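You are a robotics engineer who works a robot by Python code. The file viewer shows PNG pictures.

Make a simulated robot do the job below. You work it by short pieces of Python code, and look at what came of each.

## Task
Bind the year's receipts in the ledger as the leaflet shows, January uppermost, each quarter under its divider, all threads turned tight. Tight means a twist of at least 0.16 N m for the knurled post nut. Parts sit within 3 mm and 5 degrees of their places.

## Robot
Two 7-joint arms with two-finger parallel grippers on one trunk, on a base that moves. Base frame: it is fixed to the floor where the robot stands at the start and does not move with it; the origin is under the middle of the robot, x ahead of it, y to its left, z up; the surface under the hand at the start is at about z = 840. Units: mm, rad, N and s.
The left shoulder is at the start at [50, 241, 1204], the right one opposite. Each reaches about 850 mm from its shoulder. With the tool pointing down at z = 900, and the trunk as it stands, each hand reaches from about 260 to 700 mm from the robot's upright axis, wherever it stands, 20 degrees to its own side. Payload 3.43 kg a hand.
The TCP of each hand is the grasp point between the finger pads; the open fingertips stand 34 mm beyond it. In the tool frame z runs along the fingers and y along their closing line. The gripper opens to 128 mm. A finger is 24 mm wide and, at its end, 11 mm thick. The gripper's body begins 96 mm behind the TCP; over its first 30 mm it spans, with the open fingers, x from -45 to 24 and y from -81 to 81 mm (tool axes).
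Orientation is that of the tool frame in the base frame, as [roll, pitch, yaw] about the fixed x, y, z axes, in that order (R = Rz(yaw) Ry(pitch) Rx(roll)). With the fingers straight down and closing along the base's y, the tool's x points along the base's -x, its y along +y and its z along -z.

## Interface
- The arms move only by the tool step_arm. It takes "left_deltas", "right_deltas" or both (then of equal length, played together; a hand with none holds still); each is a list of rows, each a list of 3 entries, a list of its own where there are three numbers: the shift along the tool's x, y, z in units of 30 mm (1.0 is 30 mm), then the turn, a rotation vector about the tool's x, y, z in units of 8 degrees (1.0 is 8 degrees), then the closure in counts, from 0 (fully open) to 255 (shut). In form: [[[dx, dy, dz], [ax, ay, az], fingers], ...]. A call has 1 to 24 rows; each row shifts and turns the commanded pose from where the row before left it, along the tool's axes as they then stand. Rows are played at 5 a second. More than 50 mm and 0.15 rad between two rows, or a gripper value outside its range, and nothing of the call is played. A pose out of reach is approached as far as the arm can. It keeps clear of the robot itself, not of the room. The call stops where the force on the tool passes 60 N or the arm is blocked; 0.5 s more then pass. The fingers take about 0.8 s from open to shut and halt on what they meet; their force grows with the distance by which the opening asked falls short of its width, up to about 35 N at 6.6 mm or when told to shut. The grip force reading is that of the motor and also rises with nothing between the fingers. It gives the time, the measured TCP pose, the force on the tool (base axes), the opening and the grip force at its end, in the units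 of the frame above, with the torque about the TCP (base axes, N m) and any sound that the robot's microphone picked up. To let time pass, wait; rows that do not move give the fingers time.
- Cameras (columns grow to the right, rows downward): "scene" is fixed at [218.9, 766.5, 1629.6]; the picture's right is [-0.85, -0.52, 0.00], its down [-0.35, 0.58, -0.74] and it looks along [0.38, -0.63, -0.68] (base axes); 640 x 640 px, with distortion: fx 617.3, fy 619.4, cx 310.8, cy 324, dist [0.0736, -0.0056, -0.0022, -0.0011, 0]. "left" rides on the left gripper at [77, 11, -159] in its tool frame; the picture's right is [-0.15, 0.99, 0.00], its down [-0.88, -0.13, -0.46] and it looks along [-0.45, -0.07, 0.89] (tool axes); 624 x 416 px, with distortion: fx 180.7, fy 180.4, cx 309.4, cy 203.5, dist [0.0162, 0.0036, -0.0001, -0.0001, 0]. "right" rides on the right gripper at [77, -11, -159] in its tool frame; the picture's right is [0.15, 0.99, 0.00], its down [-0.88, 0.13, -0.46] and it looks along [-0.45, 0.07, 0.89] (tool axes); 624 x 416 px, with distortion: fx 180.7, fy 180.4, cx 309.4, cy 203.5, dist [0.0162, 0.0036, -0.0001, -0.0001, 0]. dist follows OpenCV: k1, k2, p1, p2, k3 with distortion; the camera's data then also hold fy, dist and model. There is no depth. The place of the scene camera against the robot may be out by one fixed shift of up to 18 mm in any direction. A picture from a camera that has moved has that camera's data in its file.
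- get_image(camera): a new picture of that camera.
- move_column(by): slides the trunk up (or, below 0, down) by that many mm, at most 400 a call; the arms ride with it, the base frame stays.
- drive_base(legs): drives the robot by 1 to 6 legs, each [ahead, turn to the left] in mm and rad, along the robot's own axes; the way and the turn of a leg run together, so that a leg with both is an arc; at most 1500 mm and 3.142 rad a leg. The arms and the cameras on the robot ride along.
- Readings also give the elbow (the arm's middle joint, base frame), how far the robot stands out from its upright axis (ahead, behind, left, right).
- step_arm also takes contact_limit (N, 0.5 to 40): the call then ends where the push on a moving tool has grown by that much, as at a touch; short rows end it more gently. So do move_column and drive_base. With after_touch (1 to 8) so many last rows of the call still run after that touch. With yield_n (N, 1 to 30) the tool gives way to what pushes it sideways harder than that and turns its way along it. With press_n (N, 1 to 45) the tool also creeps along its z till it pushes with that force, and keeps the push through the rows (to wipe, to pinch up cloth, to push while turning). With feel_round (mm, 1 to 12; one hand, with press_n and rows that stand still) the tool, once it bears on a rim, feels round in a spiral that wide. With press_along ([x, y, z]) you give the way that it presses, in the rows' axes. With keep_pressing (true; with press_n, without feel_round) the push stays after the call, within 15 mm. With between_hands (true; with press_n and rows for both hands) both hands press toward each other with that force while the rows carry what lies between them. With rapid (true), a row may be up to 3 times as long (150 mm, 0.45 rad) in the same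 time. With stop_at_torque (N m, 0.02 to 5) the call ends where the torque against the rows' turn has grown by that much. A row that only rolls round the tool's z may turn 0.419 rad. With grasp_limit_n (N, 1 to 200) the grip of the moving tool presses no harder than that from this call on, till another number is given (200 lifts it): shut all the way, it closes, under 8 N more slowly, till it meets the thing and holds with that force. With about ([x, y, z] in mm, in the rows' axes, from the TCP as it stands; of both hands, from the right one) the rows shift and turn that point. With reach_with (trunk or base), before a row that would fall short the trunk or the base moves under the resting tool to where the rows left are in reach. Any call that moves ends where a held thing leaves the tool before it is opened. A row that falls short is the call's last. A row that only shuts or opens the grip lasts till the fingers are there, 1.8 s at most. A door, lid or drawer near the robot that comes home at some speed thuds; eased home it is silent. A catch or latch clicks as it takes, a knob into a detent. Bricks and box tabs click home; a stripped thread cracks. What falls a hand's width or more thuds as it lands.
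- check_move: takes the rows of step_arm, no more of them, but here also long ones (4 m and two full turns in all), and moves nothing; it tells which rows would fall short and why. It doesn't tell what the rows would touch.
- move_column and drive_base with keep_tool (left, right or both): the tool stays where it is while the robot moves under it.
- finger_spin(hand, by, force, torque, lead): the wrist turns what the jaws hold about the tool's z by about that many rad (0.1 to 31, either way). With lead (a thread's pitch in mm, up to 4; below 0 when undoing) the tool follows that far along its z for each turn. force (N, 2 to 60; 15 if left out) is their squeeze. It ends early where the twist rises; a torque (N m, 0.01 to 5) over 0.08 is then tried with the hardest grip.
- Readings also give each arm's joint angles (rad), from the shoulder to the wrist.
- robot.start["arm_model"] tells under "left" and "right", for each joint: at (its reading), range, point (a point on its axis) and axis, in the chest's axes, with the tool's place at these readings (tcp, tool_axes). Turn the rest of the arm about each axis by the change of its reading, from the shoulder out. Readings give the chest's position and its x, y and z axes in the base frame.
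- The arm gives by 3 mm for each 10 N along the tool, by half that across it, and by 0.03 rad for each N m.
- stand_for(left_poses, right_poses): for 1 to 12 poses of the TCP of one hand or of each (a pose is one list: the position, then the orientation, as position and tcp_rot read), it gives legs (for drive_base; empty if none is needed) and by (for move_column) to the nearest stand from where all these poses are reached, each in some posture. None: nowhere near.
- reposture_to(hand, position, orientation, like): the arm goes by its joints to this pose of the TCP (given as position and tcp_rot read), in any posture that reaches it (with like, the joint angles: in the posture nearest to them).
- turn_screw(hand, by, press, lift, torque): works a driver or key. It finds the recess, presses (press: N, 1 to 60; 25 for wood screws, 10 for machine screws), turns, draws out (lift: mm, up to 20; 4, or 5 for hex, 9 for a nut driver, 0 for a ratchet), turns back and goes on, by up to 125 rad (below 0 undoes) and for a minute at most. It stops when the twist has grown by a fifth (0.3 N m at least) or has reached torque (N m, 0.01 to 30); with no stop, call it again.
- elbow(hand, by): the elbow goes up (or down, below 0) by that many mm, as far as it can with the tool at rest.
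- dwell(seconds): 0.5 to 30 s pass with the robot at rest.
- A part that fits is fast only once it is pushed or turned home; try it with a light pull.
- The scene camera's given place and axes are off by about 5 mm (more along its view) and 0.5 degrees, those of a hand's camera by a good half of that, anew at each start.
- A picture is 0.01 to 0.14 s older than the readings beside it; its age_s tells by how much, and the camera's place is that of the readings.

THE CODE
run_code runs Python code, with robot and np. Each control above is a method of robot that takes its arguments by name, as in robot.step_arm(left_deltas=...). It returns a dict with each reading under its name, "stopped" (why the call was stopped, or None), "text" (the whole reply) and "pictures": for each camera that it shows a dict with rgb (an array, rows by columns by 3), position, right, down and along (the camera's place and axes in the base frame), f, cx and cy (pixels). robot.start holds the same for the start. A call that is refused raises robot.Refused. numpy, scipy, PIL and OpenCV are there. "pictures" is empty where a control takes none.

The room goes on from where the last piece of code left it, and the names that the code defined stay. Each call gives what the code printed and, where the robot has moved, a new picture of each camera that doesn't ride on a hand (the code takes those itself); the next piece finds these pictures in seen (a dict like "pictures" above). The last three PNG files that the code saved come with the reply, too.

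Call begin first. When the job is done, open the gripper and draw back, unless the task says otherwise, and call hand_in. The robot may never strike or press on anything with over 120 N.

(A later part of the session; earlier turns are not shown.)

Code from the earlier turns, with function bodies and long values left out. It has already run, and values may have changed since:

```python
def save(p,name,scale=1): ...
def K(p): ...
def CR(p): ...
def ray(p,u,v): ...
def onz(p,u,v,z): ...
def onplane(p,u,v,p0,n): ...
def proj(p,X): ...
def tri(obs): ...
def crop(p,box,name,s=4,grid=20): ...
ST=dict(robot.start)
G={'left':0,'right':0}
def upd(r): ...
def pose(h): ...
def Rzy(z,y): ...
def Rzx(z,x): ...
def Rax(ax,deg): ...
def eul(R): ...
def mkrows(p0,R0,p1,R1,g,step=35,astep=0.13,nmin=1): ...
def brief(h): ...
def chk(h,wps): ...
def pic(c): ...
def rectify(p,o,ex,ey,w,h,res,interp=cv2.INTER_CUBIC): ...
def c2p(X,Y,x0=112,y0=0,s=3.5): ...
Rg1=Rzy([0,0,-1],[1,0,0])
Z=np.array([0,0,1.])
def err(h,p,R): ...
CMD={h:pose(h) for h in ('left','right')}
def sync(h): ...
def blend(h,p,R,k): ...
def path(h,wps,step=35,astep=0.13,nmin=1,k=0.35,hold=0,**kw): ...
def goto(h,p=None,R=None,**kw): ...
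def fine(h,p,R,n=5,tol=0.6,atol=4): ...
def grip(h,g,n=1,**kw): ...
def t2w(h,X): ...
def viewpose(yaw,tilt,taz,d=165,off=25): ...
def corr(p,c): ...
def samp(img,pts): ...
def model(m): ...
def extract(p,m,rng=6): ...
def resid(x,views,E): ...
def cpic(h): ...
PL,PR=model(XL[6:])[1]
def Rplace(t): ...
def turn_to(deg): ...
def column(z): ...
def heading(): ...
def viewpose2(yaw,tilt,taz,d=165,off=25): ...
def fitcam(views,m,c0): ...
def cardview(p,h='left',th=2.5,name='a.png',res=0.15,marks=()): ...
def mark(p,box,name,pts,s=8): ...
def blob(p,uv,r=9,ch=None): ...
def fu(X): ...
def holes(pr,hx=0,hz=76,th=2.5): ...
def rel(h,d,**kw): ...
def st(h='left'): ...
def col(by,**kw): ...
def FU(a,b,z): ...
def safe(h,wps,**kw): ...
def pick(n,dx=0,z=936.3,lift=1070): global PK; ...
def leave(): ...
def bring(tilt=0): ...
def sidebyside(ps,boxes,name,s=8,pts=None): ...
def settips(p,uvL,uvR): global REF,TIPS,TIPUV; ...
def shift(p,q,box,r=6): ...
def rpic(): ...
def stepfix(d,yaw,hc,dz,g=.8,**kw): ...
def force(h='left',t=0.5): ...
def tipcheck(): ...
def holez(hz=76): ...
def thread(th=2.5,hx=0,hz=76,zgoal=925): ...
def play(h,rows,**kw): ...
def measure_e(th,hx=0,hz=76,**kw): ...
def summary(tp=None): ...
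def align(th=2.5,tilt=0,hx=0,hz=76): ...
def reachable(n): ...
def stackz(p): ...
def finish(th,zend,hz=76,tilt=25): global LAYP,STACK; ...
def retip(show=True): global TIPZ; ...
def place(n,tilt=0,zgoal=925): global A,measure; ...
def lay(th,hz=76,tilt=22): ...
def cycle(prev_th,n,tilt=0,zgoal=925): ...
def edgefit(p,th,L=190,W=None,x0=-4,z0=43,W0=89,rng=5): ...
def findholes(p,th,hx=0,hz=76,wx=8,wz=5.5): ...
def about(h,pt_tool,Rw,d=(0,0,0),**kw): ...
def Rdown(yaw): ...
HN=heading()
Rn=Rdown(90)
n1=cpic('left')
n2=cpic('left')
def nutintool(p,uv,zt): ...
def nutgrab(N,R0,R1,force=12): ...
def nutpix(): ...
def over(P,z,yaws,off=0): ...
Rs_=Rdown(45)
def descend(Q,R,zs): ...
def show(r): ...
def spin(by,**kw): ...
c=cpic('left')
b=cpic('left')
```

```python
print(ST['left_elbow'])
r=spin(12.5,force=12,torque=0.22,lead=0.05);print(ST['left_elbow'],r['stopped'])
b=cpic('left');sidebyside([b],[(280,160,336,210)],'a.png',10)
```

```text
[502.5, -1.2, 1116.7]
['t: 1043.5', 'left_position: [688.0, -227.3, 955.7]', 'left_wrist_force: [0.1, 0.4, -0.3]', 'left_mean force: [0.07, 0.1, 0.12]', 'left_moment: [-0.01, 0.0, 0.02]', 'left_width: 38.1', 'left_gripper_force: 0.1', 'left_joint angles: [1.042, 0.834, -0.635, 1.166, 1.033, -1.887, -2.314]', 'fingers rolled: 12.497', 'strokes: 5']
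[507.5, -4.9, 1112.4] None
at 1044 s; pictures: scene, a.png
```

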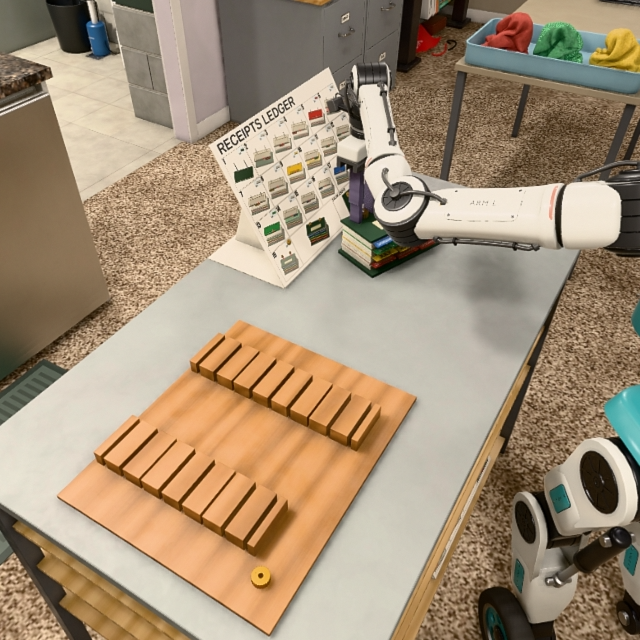

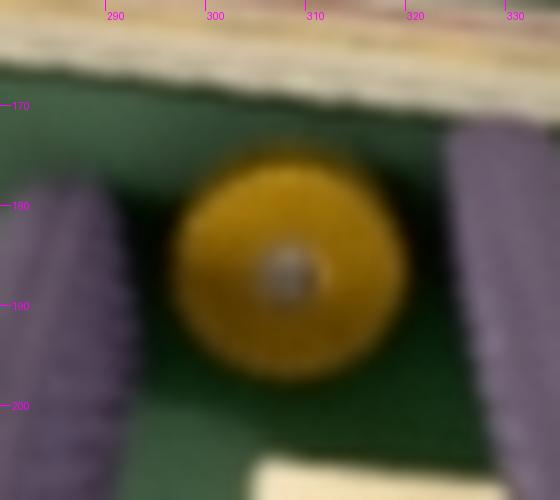

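```python
r=spin(12.5,force=12,torque=0.22,lead=0.05);print(ST['left_elbow'],r['stopped'])
b=cpic('left');sidebyside([b],[(280,160,336,210)],'a.png',10)
```

```text
['t: 1079.4', 'left_position: [687.7, -228.5, 954.9]', 'left_wrist_force: [-0.9, 0.1, 0.8]', 'left_mean force: [-0.25, -0.15, -0.09]', 'left_moment: [0.01, 0.0, -0.02]', 'left_width: 37.3', 'left_gripper_force: 0.2', 'left_joint angles: [0.979, 0.724, -0.41, 1.136, 0.822, -1.99, -0.314]', 'fingers rolled: 4.119', 'strokes: 4', 'stopped: the twist at the wrist rose to the torque asked for']
[497.2, -31.2, 1088.4] the twist at the wrist rose to the torque asked for
at 1079 s; pictures: scene, a.png
```

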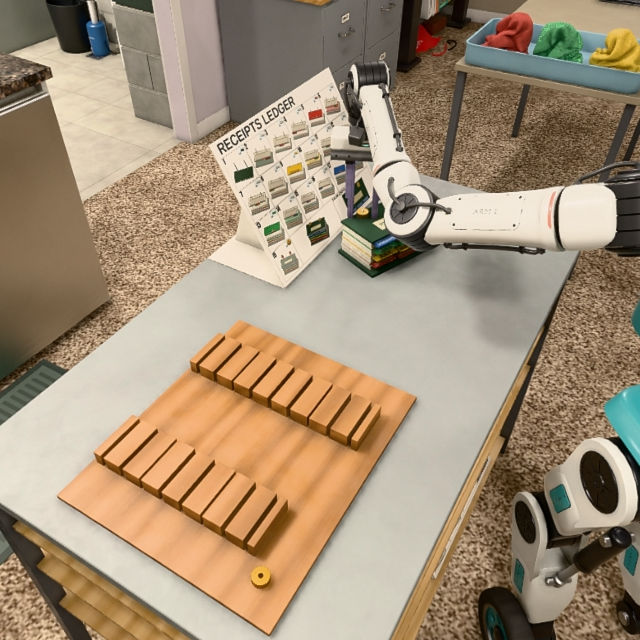

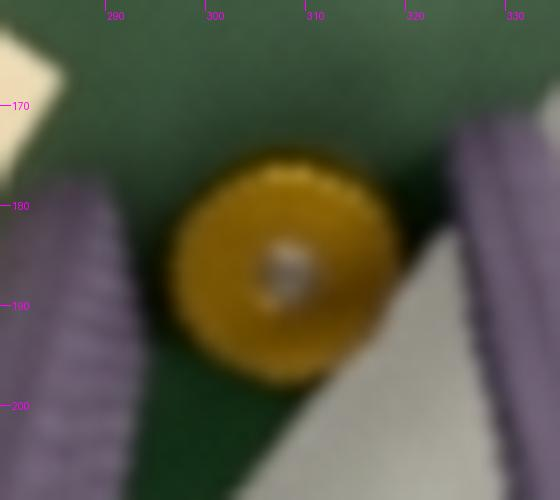

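```python
G['left']=175
rel('left',Z*8,step=2,k=0,contact_limit=4);print(brief('left'))
r=upd(robot.elbow(hand='left',by=80));sync('left');print(brief('left'),ST['left_elbow'])
safe('left',[([687,-228,1020],None)]);safe('left',[([480,-300,1040],Rdown(45))])
turn_to(-3);print(heading(),brief('left'))
N2=np.array([455,485,853.])
safe('left',[([455,400,980],Rn),([455,485,940],Rn)],hold=1);n1=cpic('left');print(brief('left'))
safe('left',[([455,485,940],Rg1)],hold=1);n2=cpic('left');print(brief('left'))
sidebyside([n1,n2],[(265,140,355,220)],'a.png',7)
```

```text
left p=[ 689.  -226.9  963.5] z=[-0.02  0.01 -1.  ] y=[ 0.92  0.39 -0.02] F=[-0.4, -0.9, 0.8] M=[-0.03, 0.02, -0.01] w=40.2 g=0.0 q=[1.028, 0.771, -0.515, 1.133, 0.92, -1.963, -0.278] stop=None
left p=[ 688.7 -226.7  963.4] z=[-0.02  0.02 -1.  ] y=[ 0.92  0.39 -0.02] F=[-0.3, 0.1, -0.8] M=[0.01, 0.0, -0.02] w=40.2 g=0.1 q=[1.408, 0.965, -1.311, 1.136, 1.449, -1.67, -0.154] stop=None [517.4, 11.9, 1179.2]
Traceback (most recent call last):
  File "code95", line 5, in <module>
    safe('left',[([687,-228,1020],None)]);safe('left',[([480,-300,1040],Rdown(45))])
    ~~~~^^^^^^^^^^^^^^^^^^^^^^^^^^^^^^^^^
  File "code34", line 3, in safe
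    t=chk(h,wps)['text']
      ~~~^^^^^^^
  File "code3", line 47, in chk
    p=np.array(p,float); rows+=mkrows(p0,R0,p,R,G[h],150,0.5); p0,R0=p,R
                               ~~~~~~^^^^^^^^^^^^^^^^^^^^^^^^
  File "code3", line 26, in mkrows
    rv=Rot.from_matrix(R0.T@R1).as_rotvec()
                       ~~~~^~~
ValueError: matmul: Input operand 1 does not have enough dimensions (has 0, gufunc core with signature (n?,k),(k,m?)->(n?,m?) requires 1)
at 1082 s; pictures: scene
```

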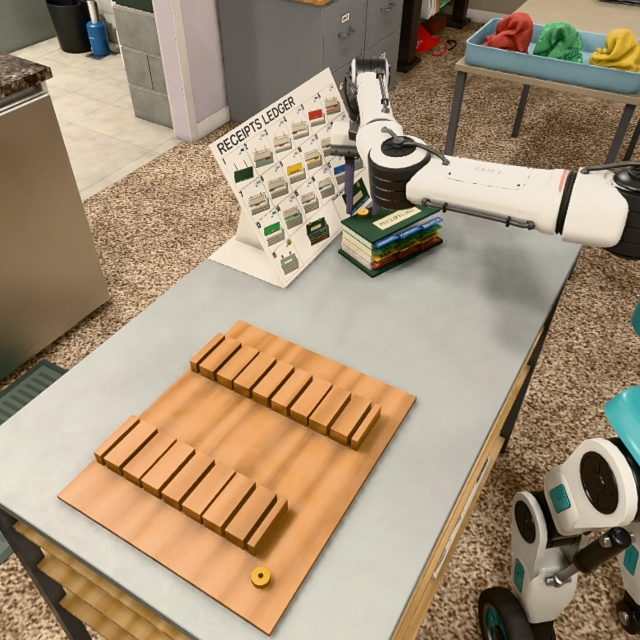

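```python
safe('left',[([687,-228,1020],Rdown(25))]);safe('left',[([480,-300,1040],Rdown(45))])
turn_to(-3);print(heading(),brief('left'))
safe('left',[([455,400,980],Rn),([455,485,940],Rn)],hold=1);n1=cpic('left');print(brief('left'))
safe('left',[([455,485,940],Rg1)],hold=1);n2=cpic('left');print(brief('left'))
sidebyside([n1,n2],[(265,140,355,220)],'a.png',7)
```

```text
-2.447244344347941 left p=[ 455.7  107.3 1042.4] z=[ 0.01 -0.   -1.  ] y=[-0.03  1.   -0.  ] F=[0.1, 0.2, -0.1] M=[-0.02, 0.01, 0.01] w=40.2 g=0.2 q=[1.513, 0.89, -1.258, 1.824, 1.597, -1.834, 1.004] stop=None
left p=[453.3 481.7 943.1] z=[-0.  0. -1.] y=[-0.  1.  0.] F=[0.8, 0.3, 0.1] M=[-0.01, -0.01, 0.06] w=40.2 g=0.1 q=[1.257, 1.311, -1.239, 1.093, 1.485, -1.559, -0.187] stop=None
left p=[453.5 487.3 938.5] z=[-0. -0. -1.] y=[ 1.  0. -0.] F=[-0.3, -0.3, 0.9] M=[-0.03, 0.01, 0.02] w=40.2 g=0.2 q=[1.279, 1.302, -1.274, 1.058, 1.497, -1.55, -1.78] stop=None
at 1094 s; pictures: scene, a.png
```

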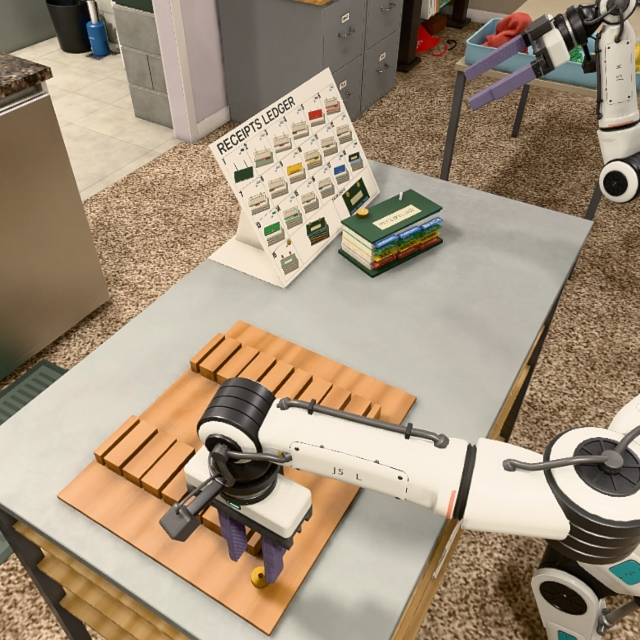

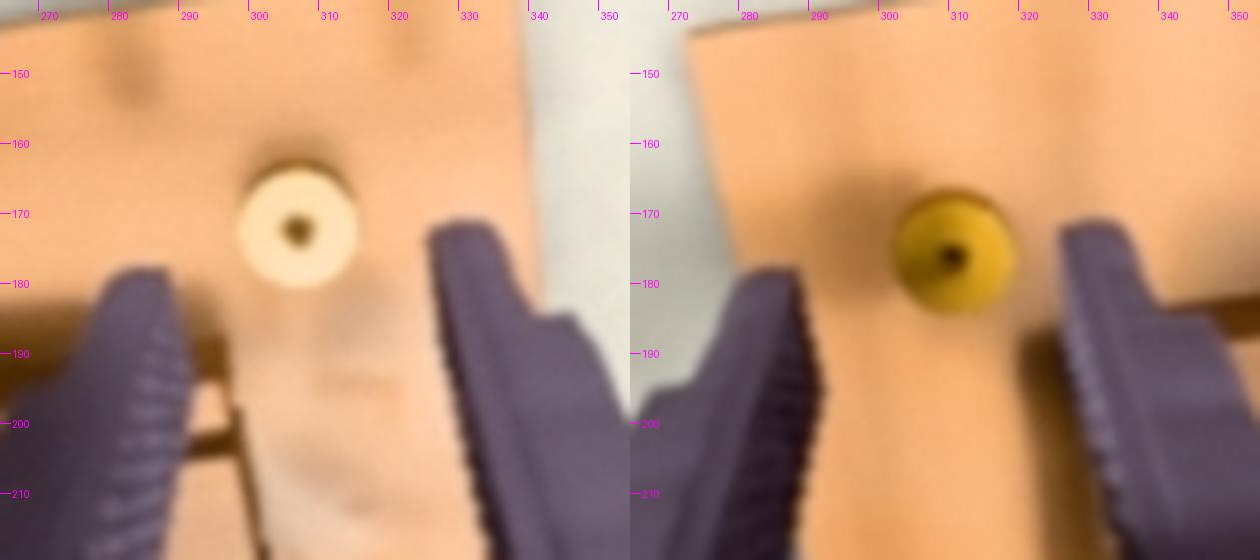

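```python
N2,res=tri([(n1,307.1,172.3),(n2,310.6,176.1)]);print(N2,res)
b,c=nutgrab(N2,Rg1,Rn)
rel('left',Z*5,step=2,k=0,hold=1);print(brief('left'));d1=cpic('left')
upd(robot.dwell(seconds=3));print(brief('left'));d2=cpic('left')
sidebyside([b,c,d1,d2],[(290,168,328,205)],'a.png',9)
```

```text
[455.35 481.02 854.35] [[-0.2, 0.2], [-0.2, -0.2]]
(array([-0.45,  1.22, -1.6 ]), array([-0.  , -1.59,  1.8 ]))
left p=[455.9 480.7 883.5] z=[-0.  0. -1.] y=[ 1. -0. -0.] F=[0.9, 0.0, 0.4] M=[-0.01, -0.03, 0.04] w=23.7 g=5.6 q=[1.185, 1.276, -1.302, 1.042, 1.527, -1.429, -1.777] stop=None
STOP stopped in row 9 (left hand): the force on the tool changed by as much as w
left p=[455.9 481.2 882.3] z=[ 0.  0. -1.] y=[0. 1. 0.] F=[0.1, -0.1, 0.7] M=[0.02, 0.0, 0.0] w=35.1 g=0.1 q=[1.213, 1.283, -1.34, 1.054, 1.538, -1.422, -0.199] stop=stopped in row 9 (left hand): the force on the tool changed by as much as was asked; the commanded pose now lies on the row's line, as far along as the tool got
left p=[455.8 481.2 882.3] z=[ 0.  0. -1.] y=[0. 1. 0.] F=[0.5, -0.4, 0.7] M=[0.03, -0.03, -0.01] w=23.9 g=10.1 q=[1.213, 1.285, -1.34, 1.056, 1.538, -1.422, -0.199] stop=None
left p=[455.4 481.  887. ] z=[ 0.  0. -1.] y=[0. 1. 0.] F=[0.3, 0.0, -1.2] M=[-0.02, 0.03, 0.02] w=23.9 g=10.6 q=[1.222, 1.288, -1.335, 1.061, 1.534, -1.433, -0.197] stop=None
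left p=[455.4 481.  886.8] z=[ 0.  0. -1.] y=[0. 1. 0.] F=[0.3, 0.1, 0.3] M=[-0.04, 0.01, -0.01] w=23.9 g=9.9 q=[1.22, 1.288, -1.335, 1.061, 1.534, -1.433, -0.197] stop=None
at 1112 s; pictures: scene, a.png
```

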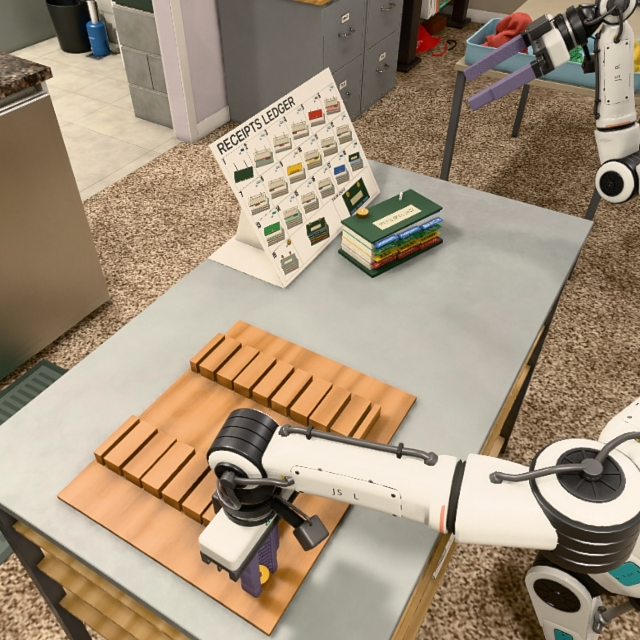

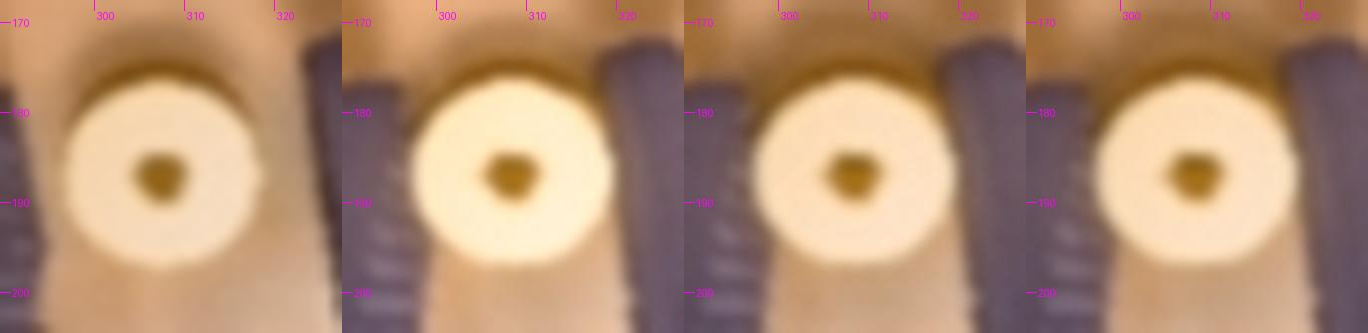

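```python
safe('left',[([430,478,893],Rn)],step=5)
safe('left',[([395,450,895],Rn),([395,60,895],Rn),([470,10,895],Rn)],step=12);print(ST['left_width'],ST['left_elbow'])
turn_to(HN);print(heading(),brief('left'))
Rc=CMD['left'][1]
safe('left',[([450,-360,985],Rc),([610,-330,985],Rdown(45))],step=12,astep=.08)
PT=over(PR,980,[90,0,-90],off=20)
sidebyside(PT,[(275,145,340,210)],'a.png',7,[PR+Z*87,PR+Z*73])
```

```text
23.9 [316.0, 268.3, 1127.1]
-47.86968889650513 left p=[ 423.9 -368.6  894.5] z=[-0.  0. -1.] y=[0.71 0.7  0.  ] F=[0.6, -0.3, -0.3] M=[0.01, -0.03, 0.0] w=23.9 g=10.6 q=[1.292, 0.62, -1.41, 1.693, 1.344, -1.593, 1.098] stop=None
90 [1.499, 0.654, -1.332, 0.911, 1.403, -1.688, 1.077] [ 668.5 -326.8  980.3]
0 [1.525, 0.623, -1.395, 0.942, 1.452, -1.67, -0.422] [ 647.5 -347.8  980.4]
-90 [1.524, 0.731, -1.408, 1.154, 1.484, -1.676, -1.895] [ 626.9 -328.7  980.1]
at 1143 s; pictures: scene, a.png
```

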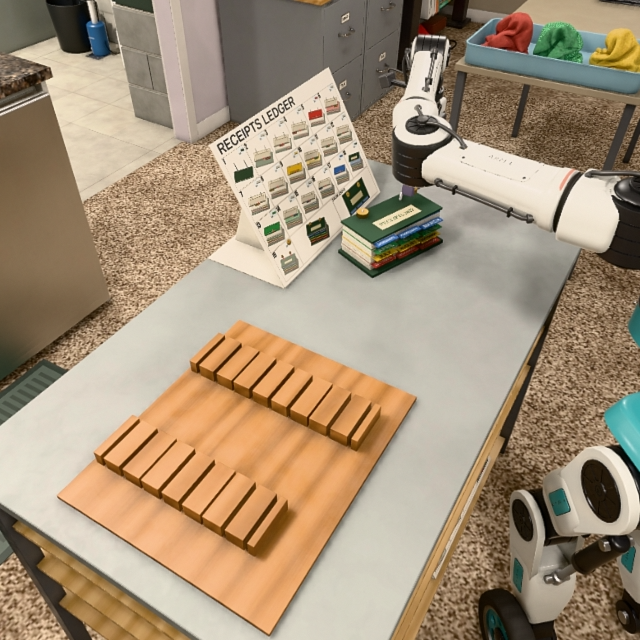

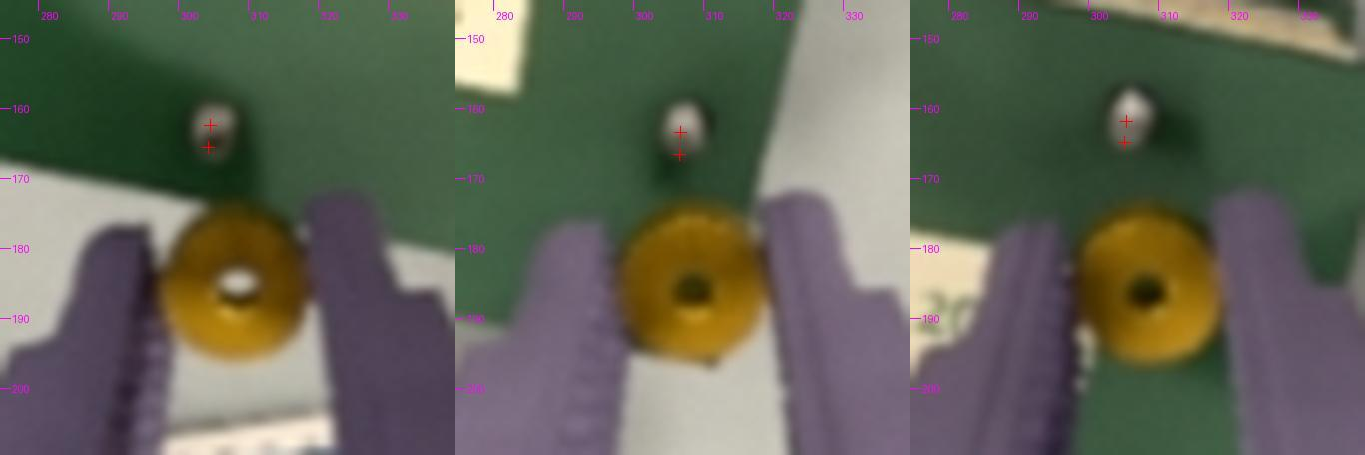

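```python
PRt,res=tri([(PT[0],305.0,163.2),(PT[1],307.0,162.9),(PT[2],306.0,161.6)]);print(PRt,res)
Q=np.array([PRt[0],PRt[1],0])-Rs_[:,0]*.2
safe('left',[(Q+Z*982,Rs_)],astep=.1,step=10)
descend(Q,Rs_,[979,976,973.5,971.5])
a=cpic('left')
r=rel('left',-Z*9,step=.8,contact_limit=2.5,k=0);print(brief('left'),upd(robot.dwell(seconds=.5))['left_mean force'])
b=cpic('left');sidebyside([a,b],[(280,160,336,210)],'a.png',10)
```

```text
[ 648.04 -327.2   919.25] [[-0.3, -0.3], [0.1, 0.4], [-0.7, -0.2]]
979 [0.48 1.06 0.9 ] [-0.42  0.42  5.19] False
976 [-1.52 -1.04  0.  ] [ 0.42 -0.42 -5.81] False
973.5 [ 0.28 -0.14  0.6 ] [ 1.83  1.   -5.8 ] False
971.5 [ 0.18  0.56 -1.2 ] [ 1.12 -1.13  3.19] False
left p=[ 648.2 -327.4  963.6] z=[-0. -0. -1.] y=[ 0.71  0.7  -0.  ] F=[0.4, -0.5, -0.3] M=[0.01, -0.05, -0.02] w=23.9 g=10.5 q=[1.435, 0.691, -1.307, 1.037, 1.389, -1.669, 0.372] stop=None [0.05, -0.06, -0.28]
at 1154 s; pictures: scene, a.png
```

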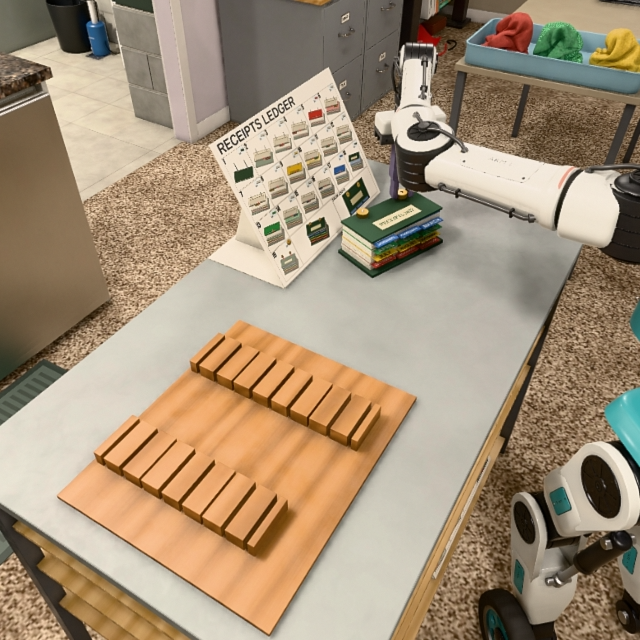

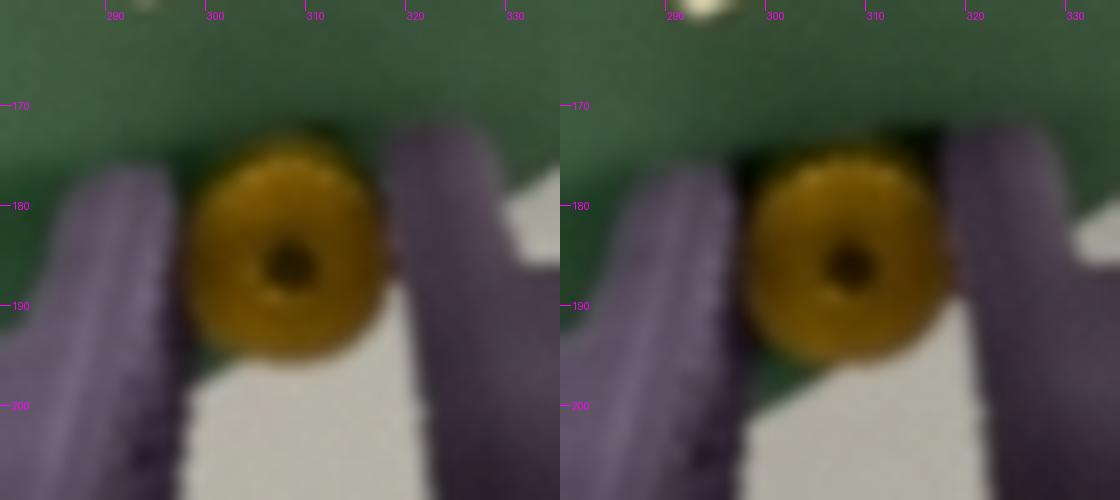

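```python
r=rel('left',-Z*6,step=.6,contact_limit=3,k=0);print(brief('left'),upd(robot.dwell(seconds=.5))['left_mean force'])
a=cpic('left')
r=play('left',[[[0,0,0],[0,0,0],255]]*6,press_n=3);show(r)
r=play('left',[[[0,0,0],[0,0,1.0],255]]*19,press_n=3,stop_at_torque=0.1);show(r);sync('left')
b=cpic('left');sidebyside([a,b],[(280,160,336,210)],'a.png',10)
```

```text
STOP stopped in row 3 (left hand): the force on the tool changed by as much as w
left p=[ 647.2 -328.5  962.1] z=[ 0. -0. -1.] y=[ 0.71  0.7  -0.  ] F=[0.4, -1.1, -0.8] M=[-0.03, -0.06, 0.01] w=23.9 g=10.5 q=[1.433, 0.691, -1.307, 1.037, 1.388, -1.665, 0.372] stop=stopped in row 3 (left hand): the force on the tool changed by as much as was asked; the commanded pose now lies on the row's line, as far along as the tool got [-0.33, -1.67, -1.05]
['t: 1157.3', 'left_position: [647.2, -328.4, 962.1]', 'left_wrist_force: [-0.5, -2.9, 3.4]', 'left_mean force: [-0.39, -2.43, 2.0]', 'left_moment: [0.0, 0.04, -0.01]', 'left_width: 23.9', 'left_gripper_force: 10.4', 'left_joint angles: [1.431, 0.693, -1.306, 1.038, 1.388, -1.662, 0.37]', "left joints allow a turn about the tool's z of: [3.316, -2.618]"]
['t: 1161.6', 'left_position: [647.6, -327.3, 961.8]', 'left_wrist_force: [1.0, -3.0, 1.7]', 'left_moment: [-0.03, -0.05, 0.02]', 'left_width: 23.9', 'left_gripper_force: 10.4', 'left_joint angles: [1.428, 0.695, -1.3, 1.042, 1.386, -1.66, -2.283]', "left joints allow a turn about the tool's z of: [0.698, -5.236]"]
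at 1162 s; pictures: scene, a.png
```

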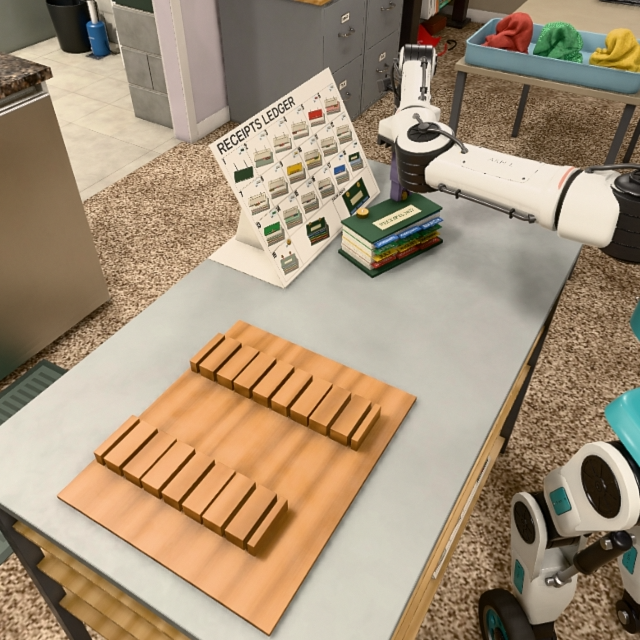

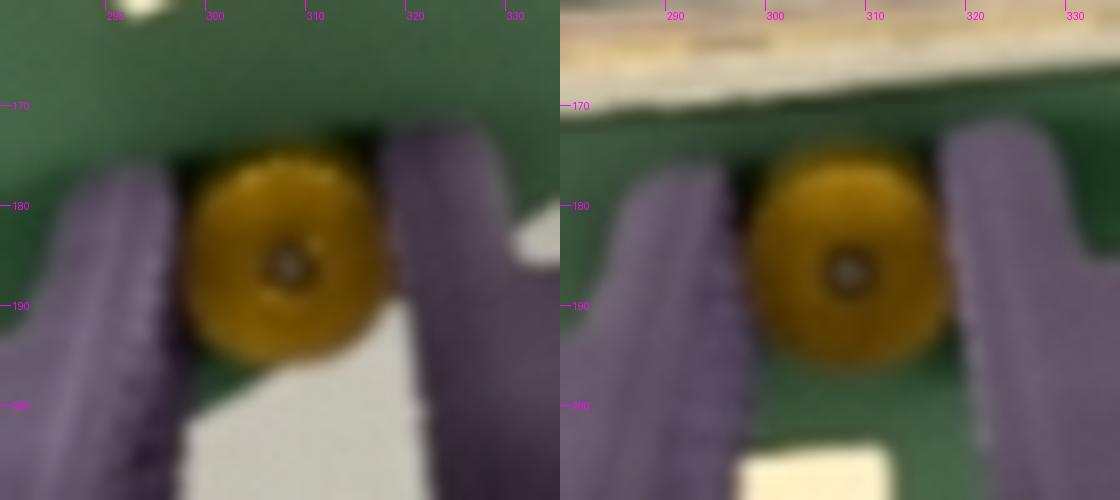

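```python
rel('left',np.array([.1,-.7,0]),k=0,hold=1)
r=spin(12.5,force=12,torque=0.22,lead=0.8)
a=cpic('left')
G['left']=180
r=rel('left',-Z*11,step=.6,contact_limit=2.5,k=0);print(brief('left'));ZC2=pose('left')[0][2]
rel('left',Z*3.3,k=0,hold=2);print(brief('left'),ST['left_elbow'])
c=cpic('left');sidebyside([a,c],[(280,160,336,210)],'a.png',10)
```

```text
['t: 1209.6', 'left_position: [647.8, -329.2, 958.2]', 'left_wrist_force: [0.0, -0.2, 0.1]', 'left_mean force: [0.27, 0.19, 0.16]', 'left_moment: [0.01, 0.03, -0.01]', 'left_width: 37.7', 'left_gripper_force: 0.0', 'left_joint angles: [1.213, 0.592, -0.819, 1.028, 1.021, -1.852, -2.314]', 'fingers rolled: 12.497', 'strokes: 5']
STOP stopped in row 12 (left hand): the force on the tool changed by as much as 
left p=[ 647.6 -328.5  954. ] z=[-0.01 -0.   -1.  ] y=[-0.25 -0.97  0.  ] F=[0.2, -0.6, 0.9] M=[0.04, -0.02, 0.0] w=37.7 g=0.3 q=[1.206, 0.588, -0.819, 1.026, 1.019, -1.843, -2.314] stop=stopped in row 12 (left hand): the force on the tool changed by as much as was asked; the commanded pose now lies on the row's line, as far along as the tool got
left p=[ 647.9 -328.8  957.9] z=[-0.01 -0.   -1.  ] y=[-0.25 -0.97  0.  ] F=[-0.7, 0.2, 0.2] M=[-0.02, 0.0, -0.02] w=37.7 g=0.1 q=[1.21, 0.588, -0.819, 1.028, 1.019, -1.85, -2.314] stop=None [493.9, -79.4, 1120.4]
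at 1213 s; pictures: scene, a.png
```

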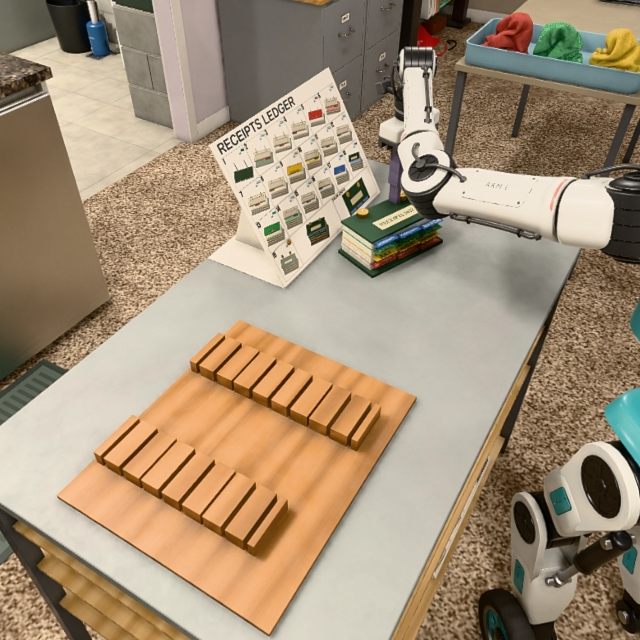

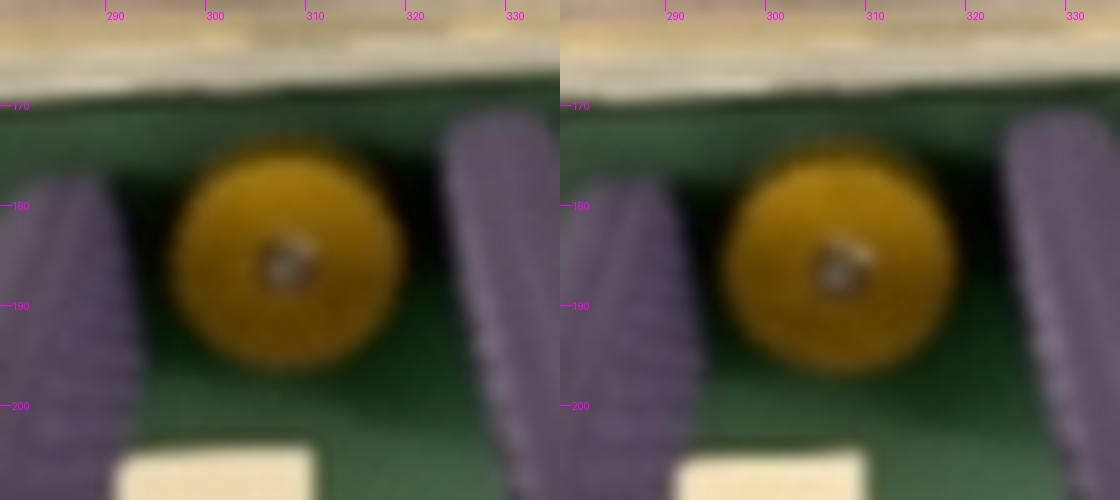

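```python
rel('left',np.array([.2,.7,-.3]),k=0,hold=1)
r=spin(25,force=12,torque=0.22,lead=0.05);print(ST['left_elbow'],r['stopped'])
b=cpic('left');sidebyside([b],[(280,160,336,210)],'a.png',10)
```

```text
['t: 1270.5', 'left_position: [647.4, -328.3, 956.8]', 'left_wrist_force: [-0.8, 0.5, 0.1]', 'left_mean force: [-0.01, 0.09, 0.13]', 'left_moment: [0.01, -0.05, 0.0]', 'left_width: 37.4', 'left_gripper_force: 0.0', 'left_joint angles: [1.121, 0.497, -0.555, 1.023, 0.784, -1.941, -1.216]', 'fingers rolled: 11.275', 'strokes: 6', 'stopped: the twist at the wrist rose to the torque asked for']
[484.4, -94.6, 1096.9] the twist at the wrist rose to the torque asked for
at 1270 s; pictures: scene, a.png
```

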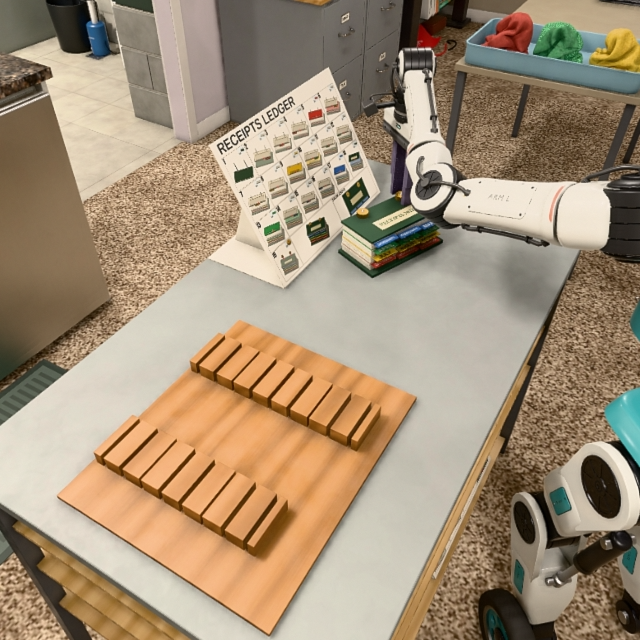

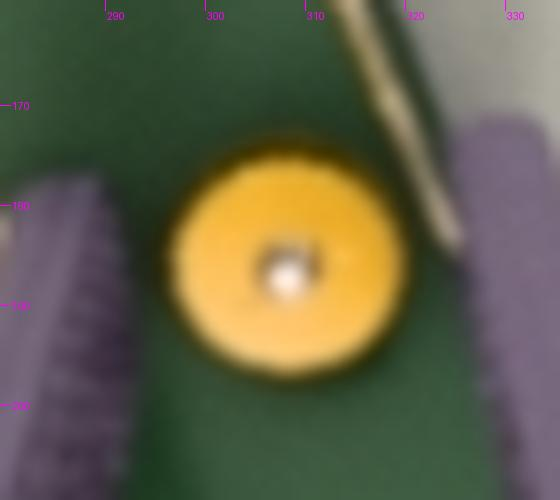

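```python
def twist(target=0.21,maxrad=1.2,force=30):
    grip('left',255,2,grasp_limit_n=force)
    m0=np.mean([upd(robot.dwell(seconds=.5))['left_moment'][2] for i in range(2)]);print('grip',ST['left_width'],ST['left_gripper_force'],ST['left_mean force'],m0)
    tot=0;log=[];q0=ST['left_joint angles'][6]
    while tot<maxrad:
        m=log[-1][1] if log else 0
        d=0.012 if m>0.1 else 0.03
        play('left',[[[0,0,0],[0,0,d/np.radians(8)],255],[[0,0,0],[0,0,0],255]],stop_at_torque=0.15);tot+=d
        ms=[ST['left_moment'][2]]+[upd(robot.dwell(seconds=.5))['left_moment'][2] for i in range(2 if ST['left_moment'][2]>.12 else 0)]
        log.append((round(q0-ST['left_joint angles'][6],3),round(float(np.mean(ms)),2)))
        if np.mean(ms)>=target or ST['stopped']: break
    print(log,ST['left_wrist_force'],[l for l in ST['text'].split('\n') if 'sound' in l or 'heard' in l])
    sync('left');grip('left',180,2);print(brief('left'))
twist()
b=cpic('left');sidebyside([b],[(280,160,336,210)],'a.png',10)
```

```text
grip 23.3 27.5 [0.07, 0.06, 0.16] 0.0
STOP stopped in row 2 (left hand): the torque grew by the amount asked; the comm
[(0.011, -0.1)] [-0.1, -0.1, 0.0] []
left p=[ 647.5 -328.2  956.9] z=[-0.01 -0.   -1.  ] y=[ 0.79 -0.61 -0.  ] F=[0.3, 0.1, 0.2] M=[-0.01, 0.03, 0.01] w=37.2 g=0.1 q=[1.121, 0.499, -0.557, 1.023, 0.785, -1.941, -1.227] stop=None
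at 1274 s; pictures: scene, a.png
```

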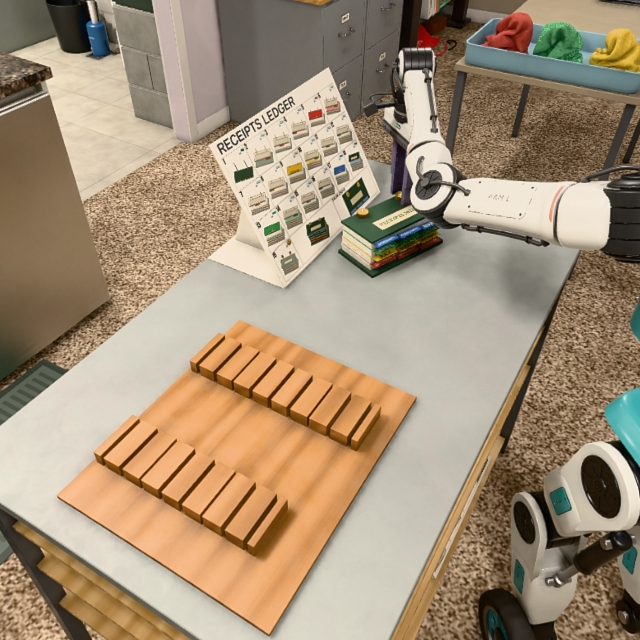

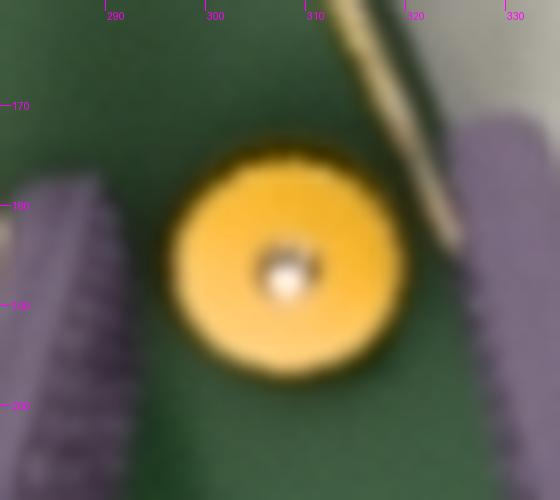

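```python
def twist(target=0.2,maxrad=0.3,force=30,d=0.004):
    grip('left',255,2,grasp_limit_n=force)
    m0=np.mean([upd(robot.dwell(seconds=.5))['left_moment'][2] for i in range(2)]);print('grip',ST['left_width'],ST['left_gripper_force'],ST['left_mean force'],m0)
    tot=0;log=[];q0=ST['left_joint angles'][6]
    while tot<maxrad:
        play('left',[[[0,0,0],[0,0,d/np.radians(8)],255]]);tot+=d
        ms=[ST['left_moment'][2]]+[upd(robot.dwell(seconds=.5))['left_moment'][2] for i in range(3 if abs(ST['left_moment'][2])>.13 else 0)]
        log.append((round(tot,3),round(q0-ST['left_joint angles'][6],3),round(float(np.mean(ms)),2)))
        if abs(np.mean(ms))>=target or ST['stopped']: break
    print(log,ST['left_wrist_force'],ST['text'].split('\n')[-1])
    grip('left',180,2);sync('left');print(brief('left'))
twist()
```

```text
grip 23.0 26.9 [-0.15, -0.07, -0.01] -0.025
[(0.004, 0.0, 0.02), (0.008, 0.0, 0.0), (0.012, 0.002, 0.22)] [0.5, 0.5, 0.9] chest axes: [[0.6706, -0.7418, 0.0], [0.7418, 0.6706, 0.0], [0.0, 0.0, 1.0]]
left p=[ 647.5 -328.2  956.8] z=[-0.01 -0.01 -1.  ] y=[ 0.79 -0.62 -0.  ] F=[0.6, 0.5, -0.4] M=[0.02, 0.01, -0.01] w=37.5 g=0.0 q=[1.121, 0.499, -0.559, 1.025, 0.787, -1.941, -1.237] stop=None
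at 1280 s; pictures: scene
```

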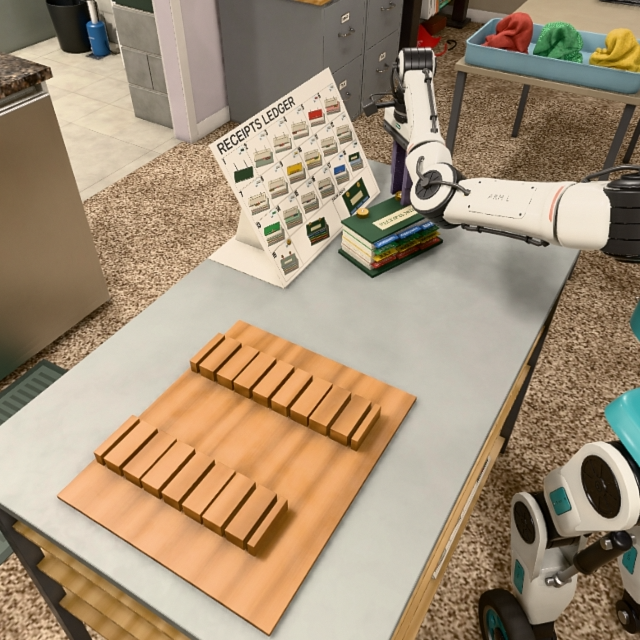

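```python
G['left']=175
rel('left',Z*10,step=2,k=0,contact_limit=4)
r=upd(robot.elbow(hand='left',by=70));sync('left')
Rt_=Rdown(-20)
safe('left',[([647.5,-328,990],Rt_)],step=10);Q=np.array([687.3,-227.6,0])
safe('left',[(Q+Z*990,Rt_)]);descend(Q,Rt_,[975,968,962,959,957])
b=cpic('left');sidebyside([b],[(280,160,336,210)],'a.png',10);print(brief('left'))
```

```text
975 [-0.2  0.3  0.3] [-0.28 -3.72 -2.27] False
968 [ 0.6  0.9 -1.5] [-6.38  2.95 -1.27] False
962 [-1.   0.   1.6] [0.74 7.82 6.74] False
959 [ 1.6 -1.2 -2.4] [ 5.92  1.68 -4.28] False
957 [ 0.9 -0.7 -0.2] [-0.62 -4.66 -3.27] False
left p=[ 686.4 -226.9  957.2] z=[-0.  0. -1.] y=[ 0.94 -0.34 -0.  ] F=[-0.5, -0.2, -0.8] M=[0.0, 0.03, -0.01] w=40.6 g=0.0 q=[1.353, 0.935, -1.208, 1.157, 1.379, -1.691, -0.894] stop=None
at 1291 s; pictures: scene, a.png
```

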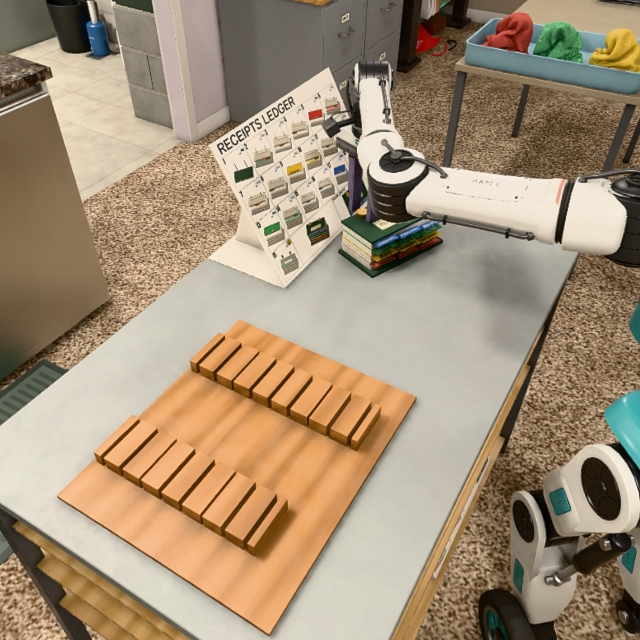

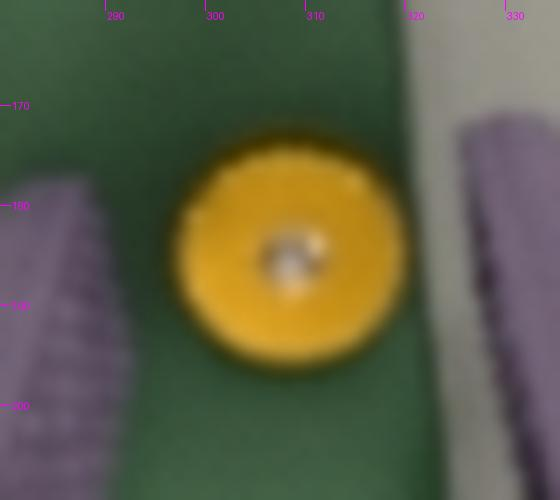

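```python
r=rel('left',-Z*8,step=.6,contact_limit=2.5,k=0);print(brief('left'))
rel('left',Z*2.3,k=0,hold=2);print(brief('left'))
b=cpic('left');sidebyside([b],[(280,160,336,210)],'a.png',10)
twist()
```

```text
STOP stopped in row 10 (left hand): the force on the tool changed by as much as 
left p=[ 688.  -226.9  954.3] z=[-0.01  0.   -1.  ] y=[ 0.94 -0.34 -0.01] F=[-0.9, 0.8, 1.4] M=[0.06, 0.0, 0.04] w=40.6 g=0.0 q=[1.346, 0.934, -1.208, 1.152, 1.377, -1.684, -0.899] stop=stopped in row 10 (left hand): the force on the tool changed by as much as was asked; the commanded pose now lies on the row's line, as far along as the tool got
left p=[ 688.2 -227.5  955.5] z=[-0.  0. -1.] y=[ 0.94 -0.34 -0.  ] F=[0.1, -0.6, 0.2] M=[-0.02, -0.01, 0.0] w=40.6 g=0.0 q=[1.349, 0.934, -1.206, 1.148, 1.377, -1.688, -0.901] stop=None
grip 23.9 27.3 [-0.5, -0.25, 0.27] 0.0
[(0.004, 0.003, 0.15), (0.008, 0.003, 0.13), (0.012, 0.007, 0.15), (0.016, 0.01, 0.16), (0.02, 0.01, 0.1), (0.024, 0.022, 0.16), (0.028, 0.024, 0.15), (0.032, 0.028, 0.15), (0.036, 0.033, 0.16), (0.04, 0.033, 0.12), (0.044, 0.04, 0.15), (0.048, 0.047, 0.16), (0.052, 0.047, 0.11), (0.056, 0.05, 0.16), (0.06, 0.054, 0.18), (0.064, 0.054, 0.17), (0.068, 0.059, 0.16), (0.072, 0.061, 0.17), (0.076, 0.064, 0.16), (0.08, 0.076, 0.15), (0.084, 0.08, 0.15), (0.088, 0.082, 0.15), (0.092, 0.082, 0.14), (0.096, 0.085, 0.13), (0.1, 0.09, 0.14), (0.104, 0.096, 0.15), (0.108, 0.099, 0.12), (0.112, 0.104, 0.14), (0.116, 0.111, 0.1), (0.12, 0.118, 0.11), (0.124, 0.118, 0.1), (0.128, 0.122, 0.11), (0.132, 0.125, 0.1), (0.136, 0.127, 0.1), (0.14, 0.13, 0.1), (0.144, 0.136, 0.06), (0.148, 0.143, 0.1), (0.152, 0.143, 0.08), (0.156, 0.148, 0.09), (0.16, 0.153, 0.13), (0.164, 0.16, 0.11), (0.168, 0.16, 0.11), (0.172, 0.164, 0.1), (0.176, 0.171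, 0.09), (0.18, 0.172, 0.05), (0.184, 0.178, 0.06), (0.188, 0.181, 0.07), (0.192, 0.183, 0.05), (0.196, 0.188, 0.04), (0.2, 0.19, 0.07), (0.204, 0.202, 0.04), (0.208, 0.202, 0.05), (0.212, 0.209, 0.06), (0.216, 0.209, 0.1), (0.22, 0.218, 0.05), (0.224, 0.218, 0.01), (0.228, 0.232, 0.0), (0.232, 0.239, -0.11), (0.236, 0.239, -0.04), (0.24, 0.244, 0.08), (0.244, 0.244, 0.08), (0.248, 0.244, 0.06), (0.252, 0.247, 0.06), (0.256, 0.253, 0.08), (0.26, 0.254, 0.03), (0.264, 0.26, 0.09), (0.268, 0.261, 0.1), (0.272, 0.267, 0.11), (0.276, 0.272, 0.08), (0.28, 0.272, 0.09), (0.284, 0.277, 0.11), (0.288, 0.284, 0.13), (0.292, 0.284, 0.09), (0.296, 0.288, 0.13), (0.3, 0.295, 0.15)] [0.6, 0.1, 1.0] chest axes: [[0.6706, -0.7418, 0.0], [0.7418, 0.6706, 0.0], [0.0, 0.0, 1.0]]
left p=[ 688.9 -228.   956.7] z=[ 0. -0. -1.] y=[ 0.8 -0.6  0. ] F=[-0.8, 1.4, 0.2] M=[0.0, 0.0, -0.01] w=37.2 g=0.1 q=[1.344, 0.937, -1.199, 1.161, 1.374, -1.686, -1.196] stop=None
at 1363 s; pictures: scene, a.png
```

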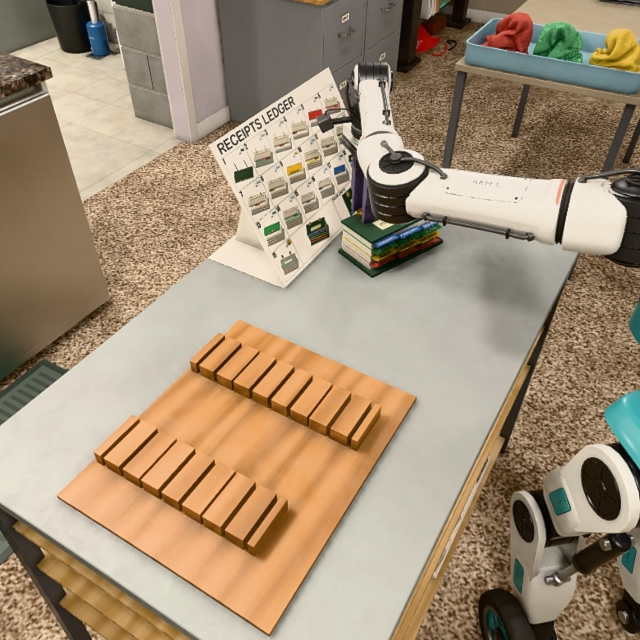

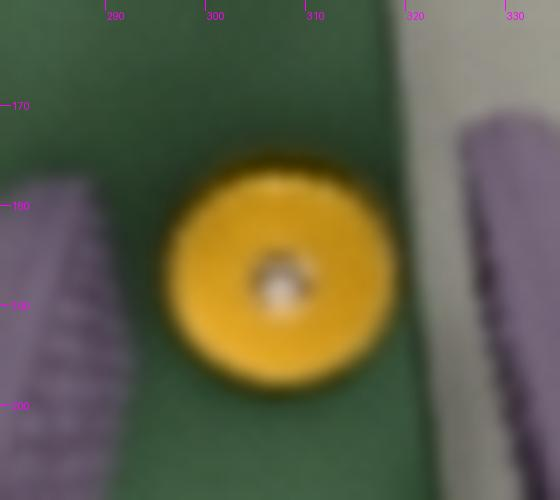

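```python
a=cpic('left')
print(nutintool(a,(308.4,186.4),27))
def twist2(target=0.21,maxrad=0.5,d=0.008):
    grip('left',255,2,grasp_limit_n=200)
    print('grip',ST['left_width'],ST['left_gripper_force'],ST['left_wrist_force'],ST['left_moment'])
    tot=0;log=[];q0=ST['left_joint angles'][6]
    while tot<maxrad:
        play('left',[[[0,0,0],[0,0,d/np.radians(8)],255]]);tot+=d;m=ST['left_moment'][2]
        log.append((round(q0-ST['left_joint angles'][6],3),m,ST['left_width']))
        if m>=target or ST['stopped']: break
    hold=[upd(robot.dwell(seconds=.5))['left_moment'][2] for i in range(4)]
    print(log,'hold',hold,ST['left_wrist_force'])
    grip('left',180,2);sync('left');print(brief('left'))
twist2()
b=cpic('left');sidebyside([a,b],[(280,160,336,210)],'a.png',10)
```

```text
[ 1.18 -2.41 27.  ]
grip 23.3 35.8 [0.4, 0.3, -0.1] [-0.03, 0.02, 0.01]
[(0.003, 0.11, 23.3), (0.015, 0.17, 23.3), (0.017, 0.14, 23.3), (0.027, 0.19, 23.3), (0.036, 0.23, 23.3)] hold [0.26, 0.24, 0.22, 0.24] [1.9, -2.1, -0.5]
left p=[ 689.  -227.5  957. ] z=[-0.  0. -1.] y=[ 0.77 -0.64 -0.  ] F=[0.5, -0.9, -0.4] M=[0.0, -0.03, 0.03] w=37.1 g=0.1 q=[1.346, 0.934, -1.199, 1.154, 1.372, -1.691, -1.244] stop=None
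at 1369 s; pictures: scene, a.png
```

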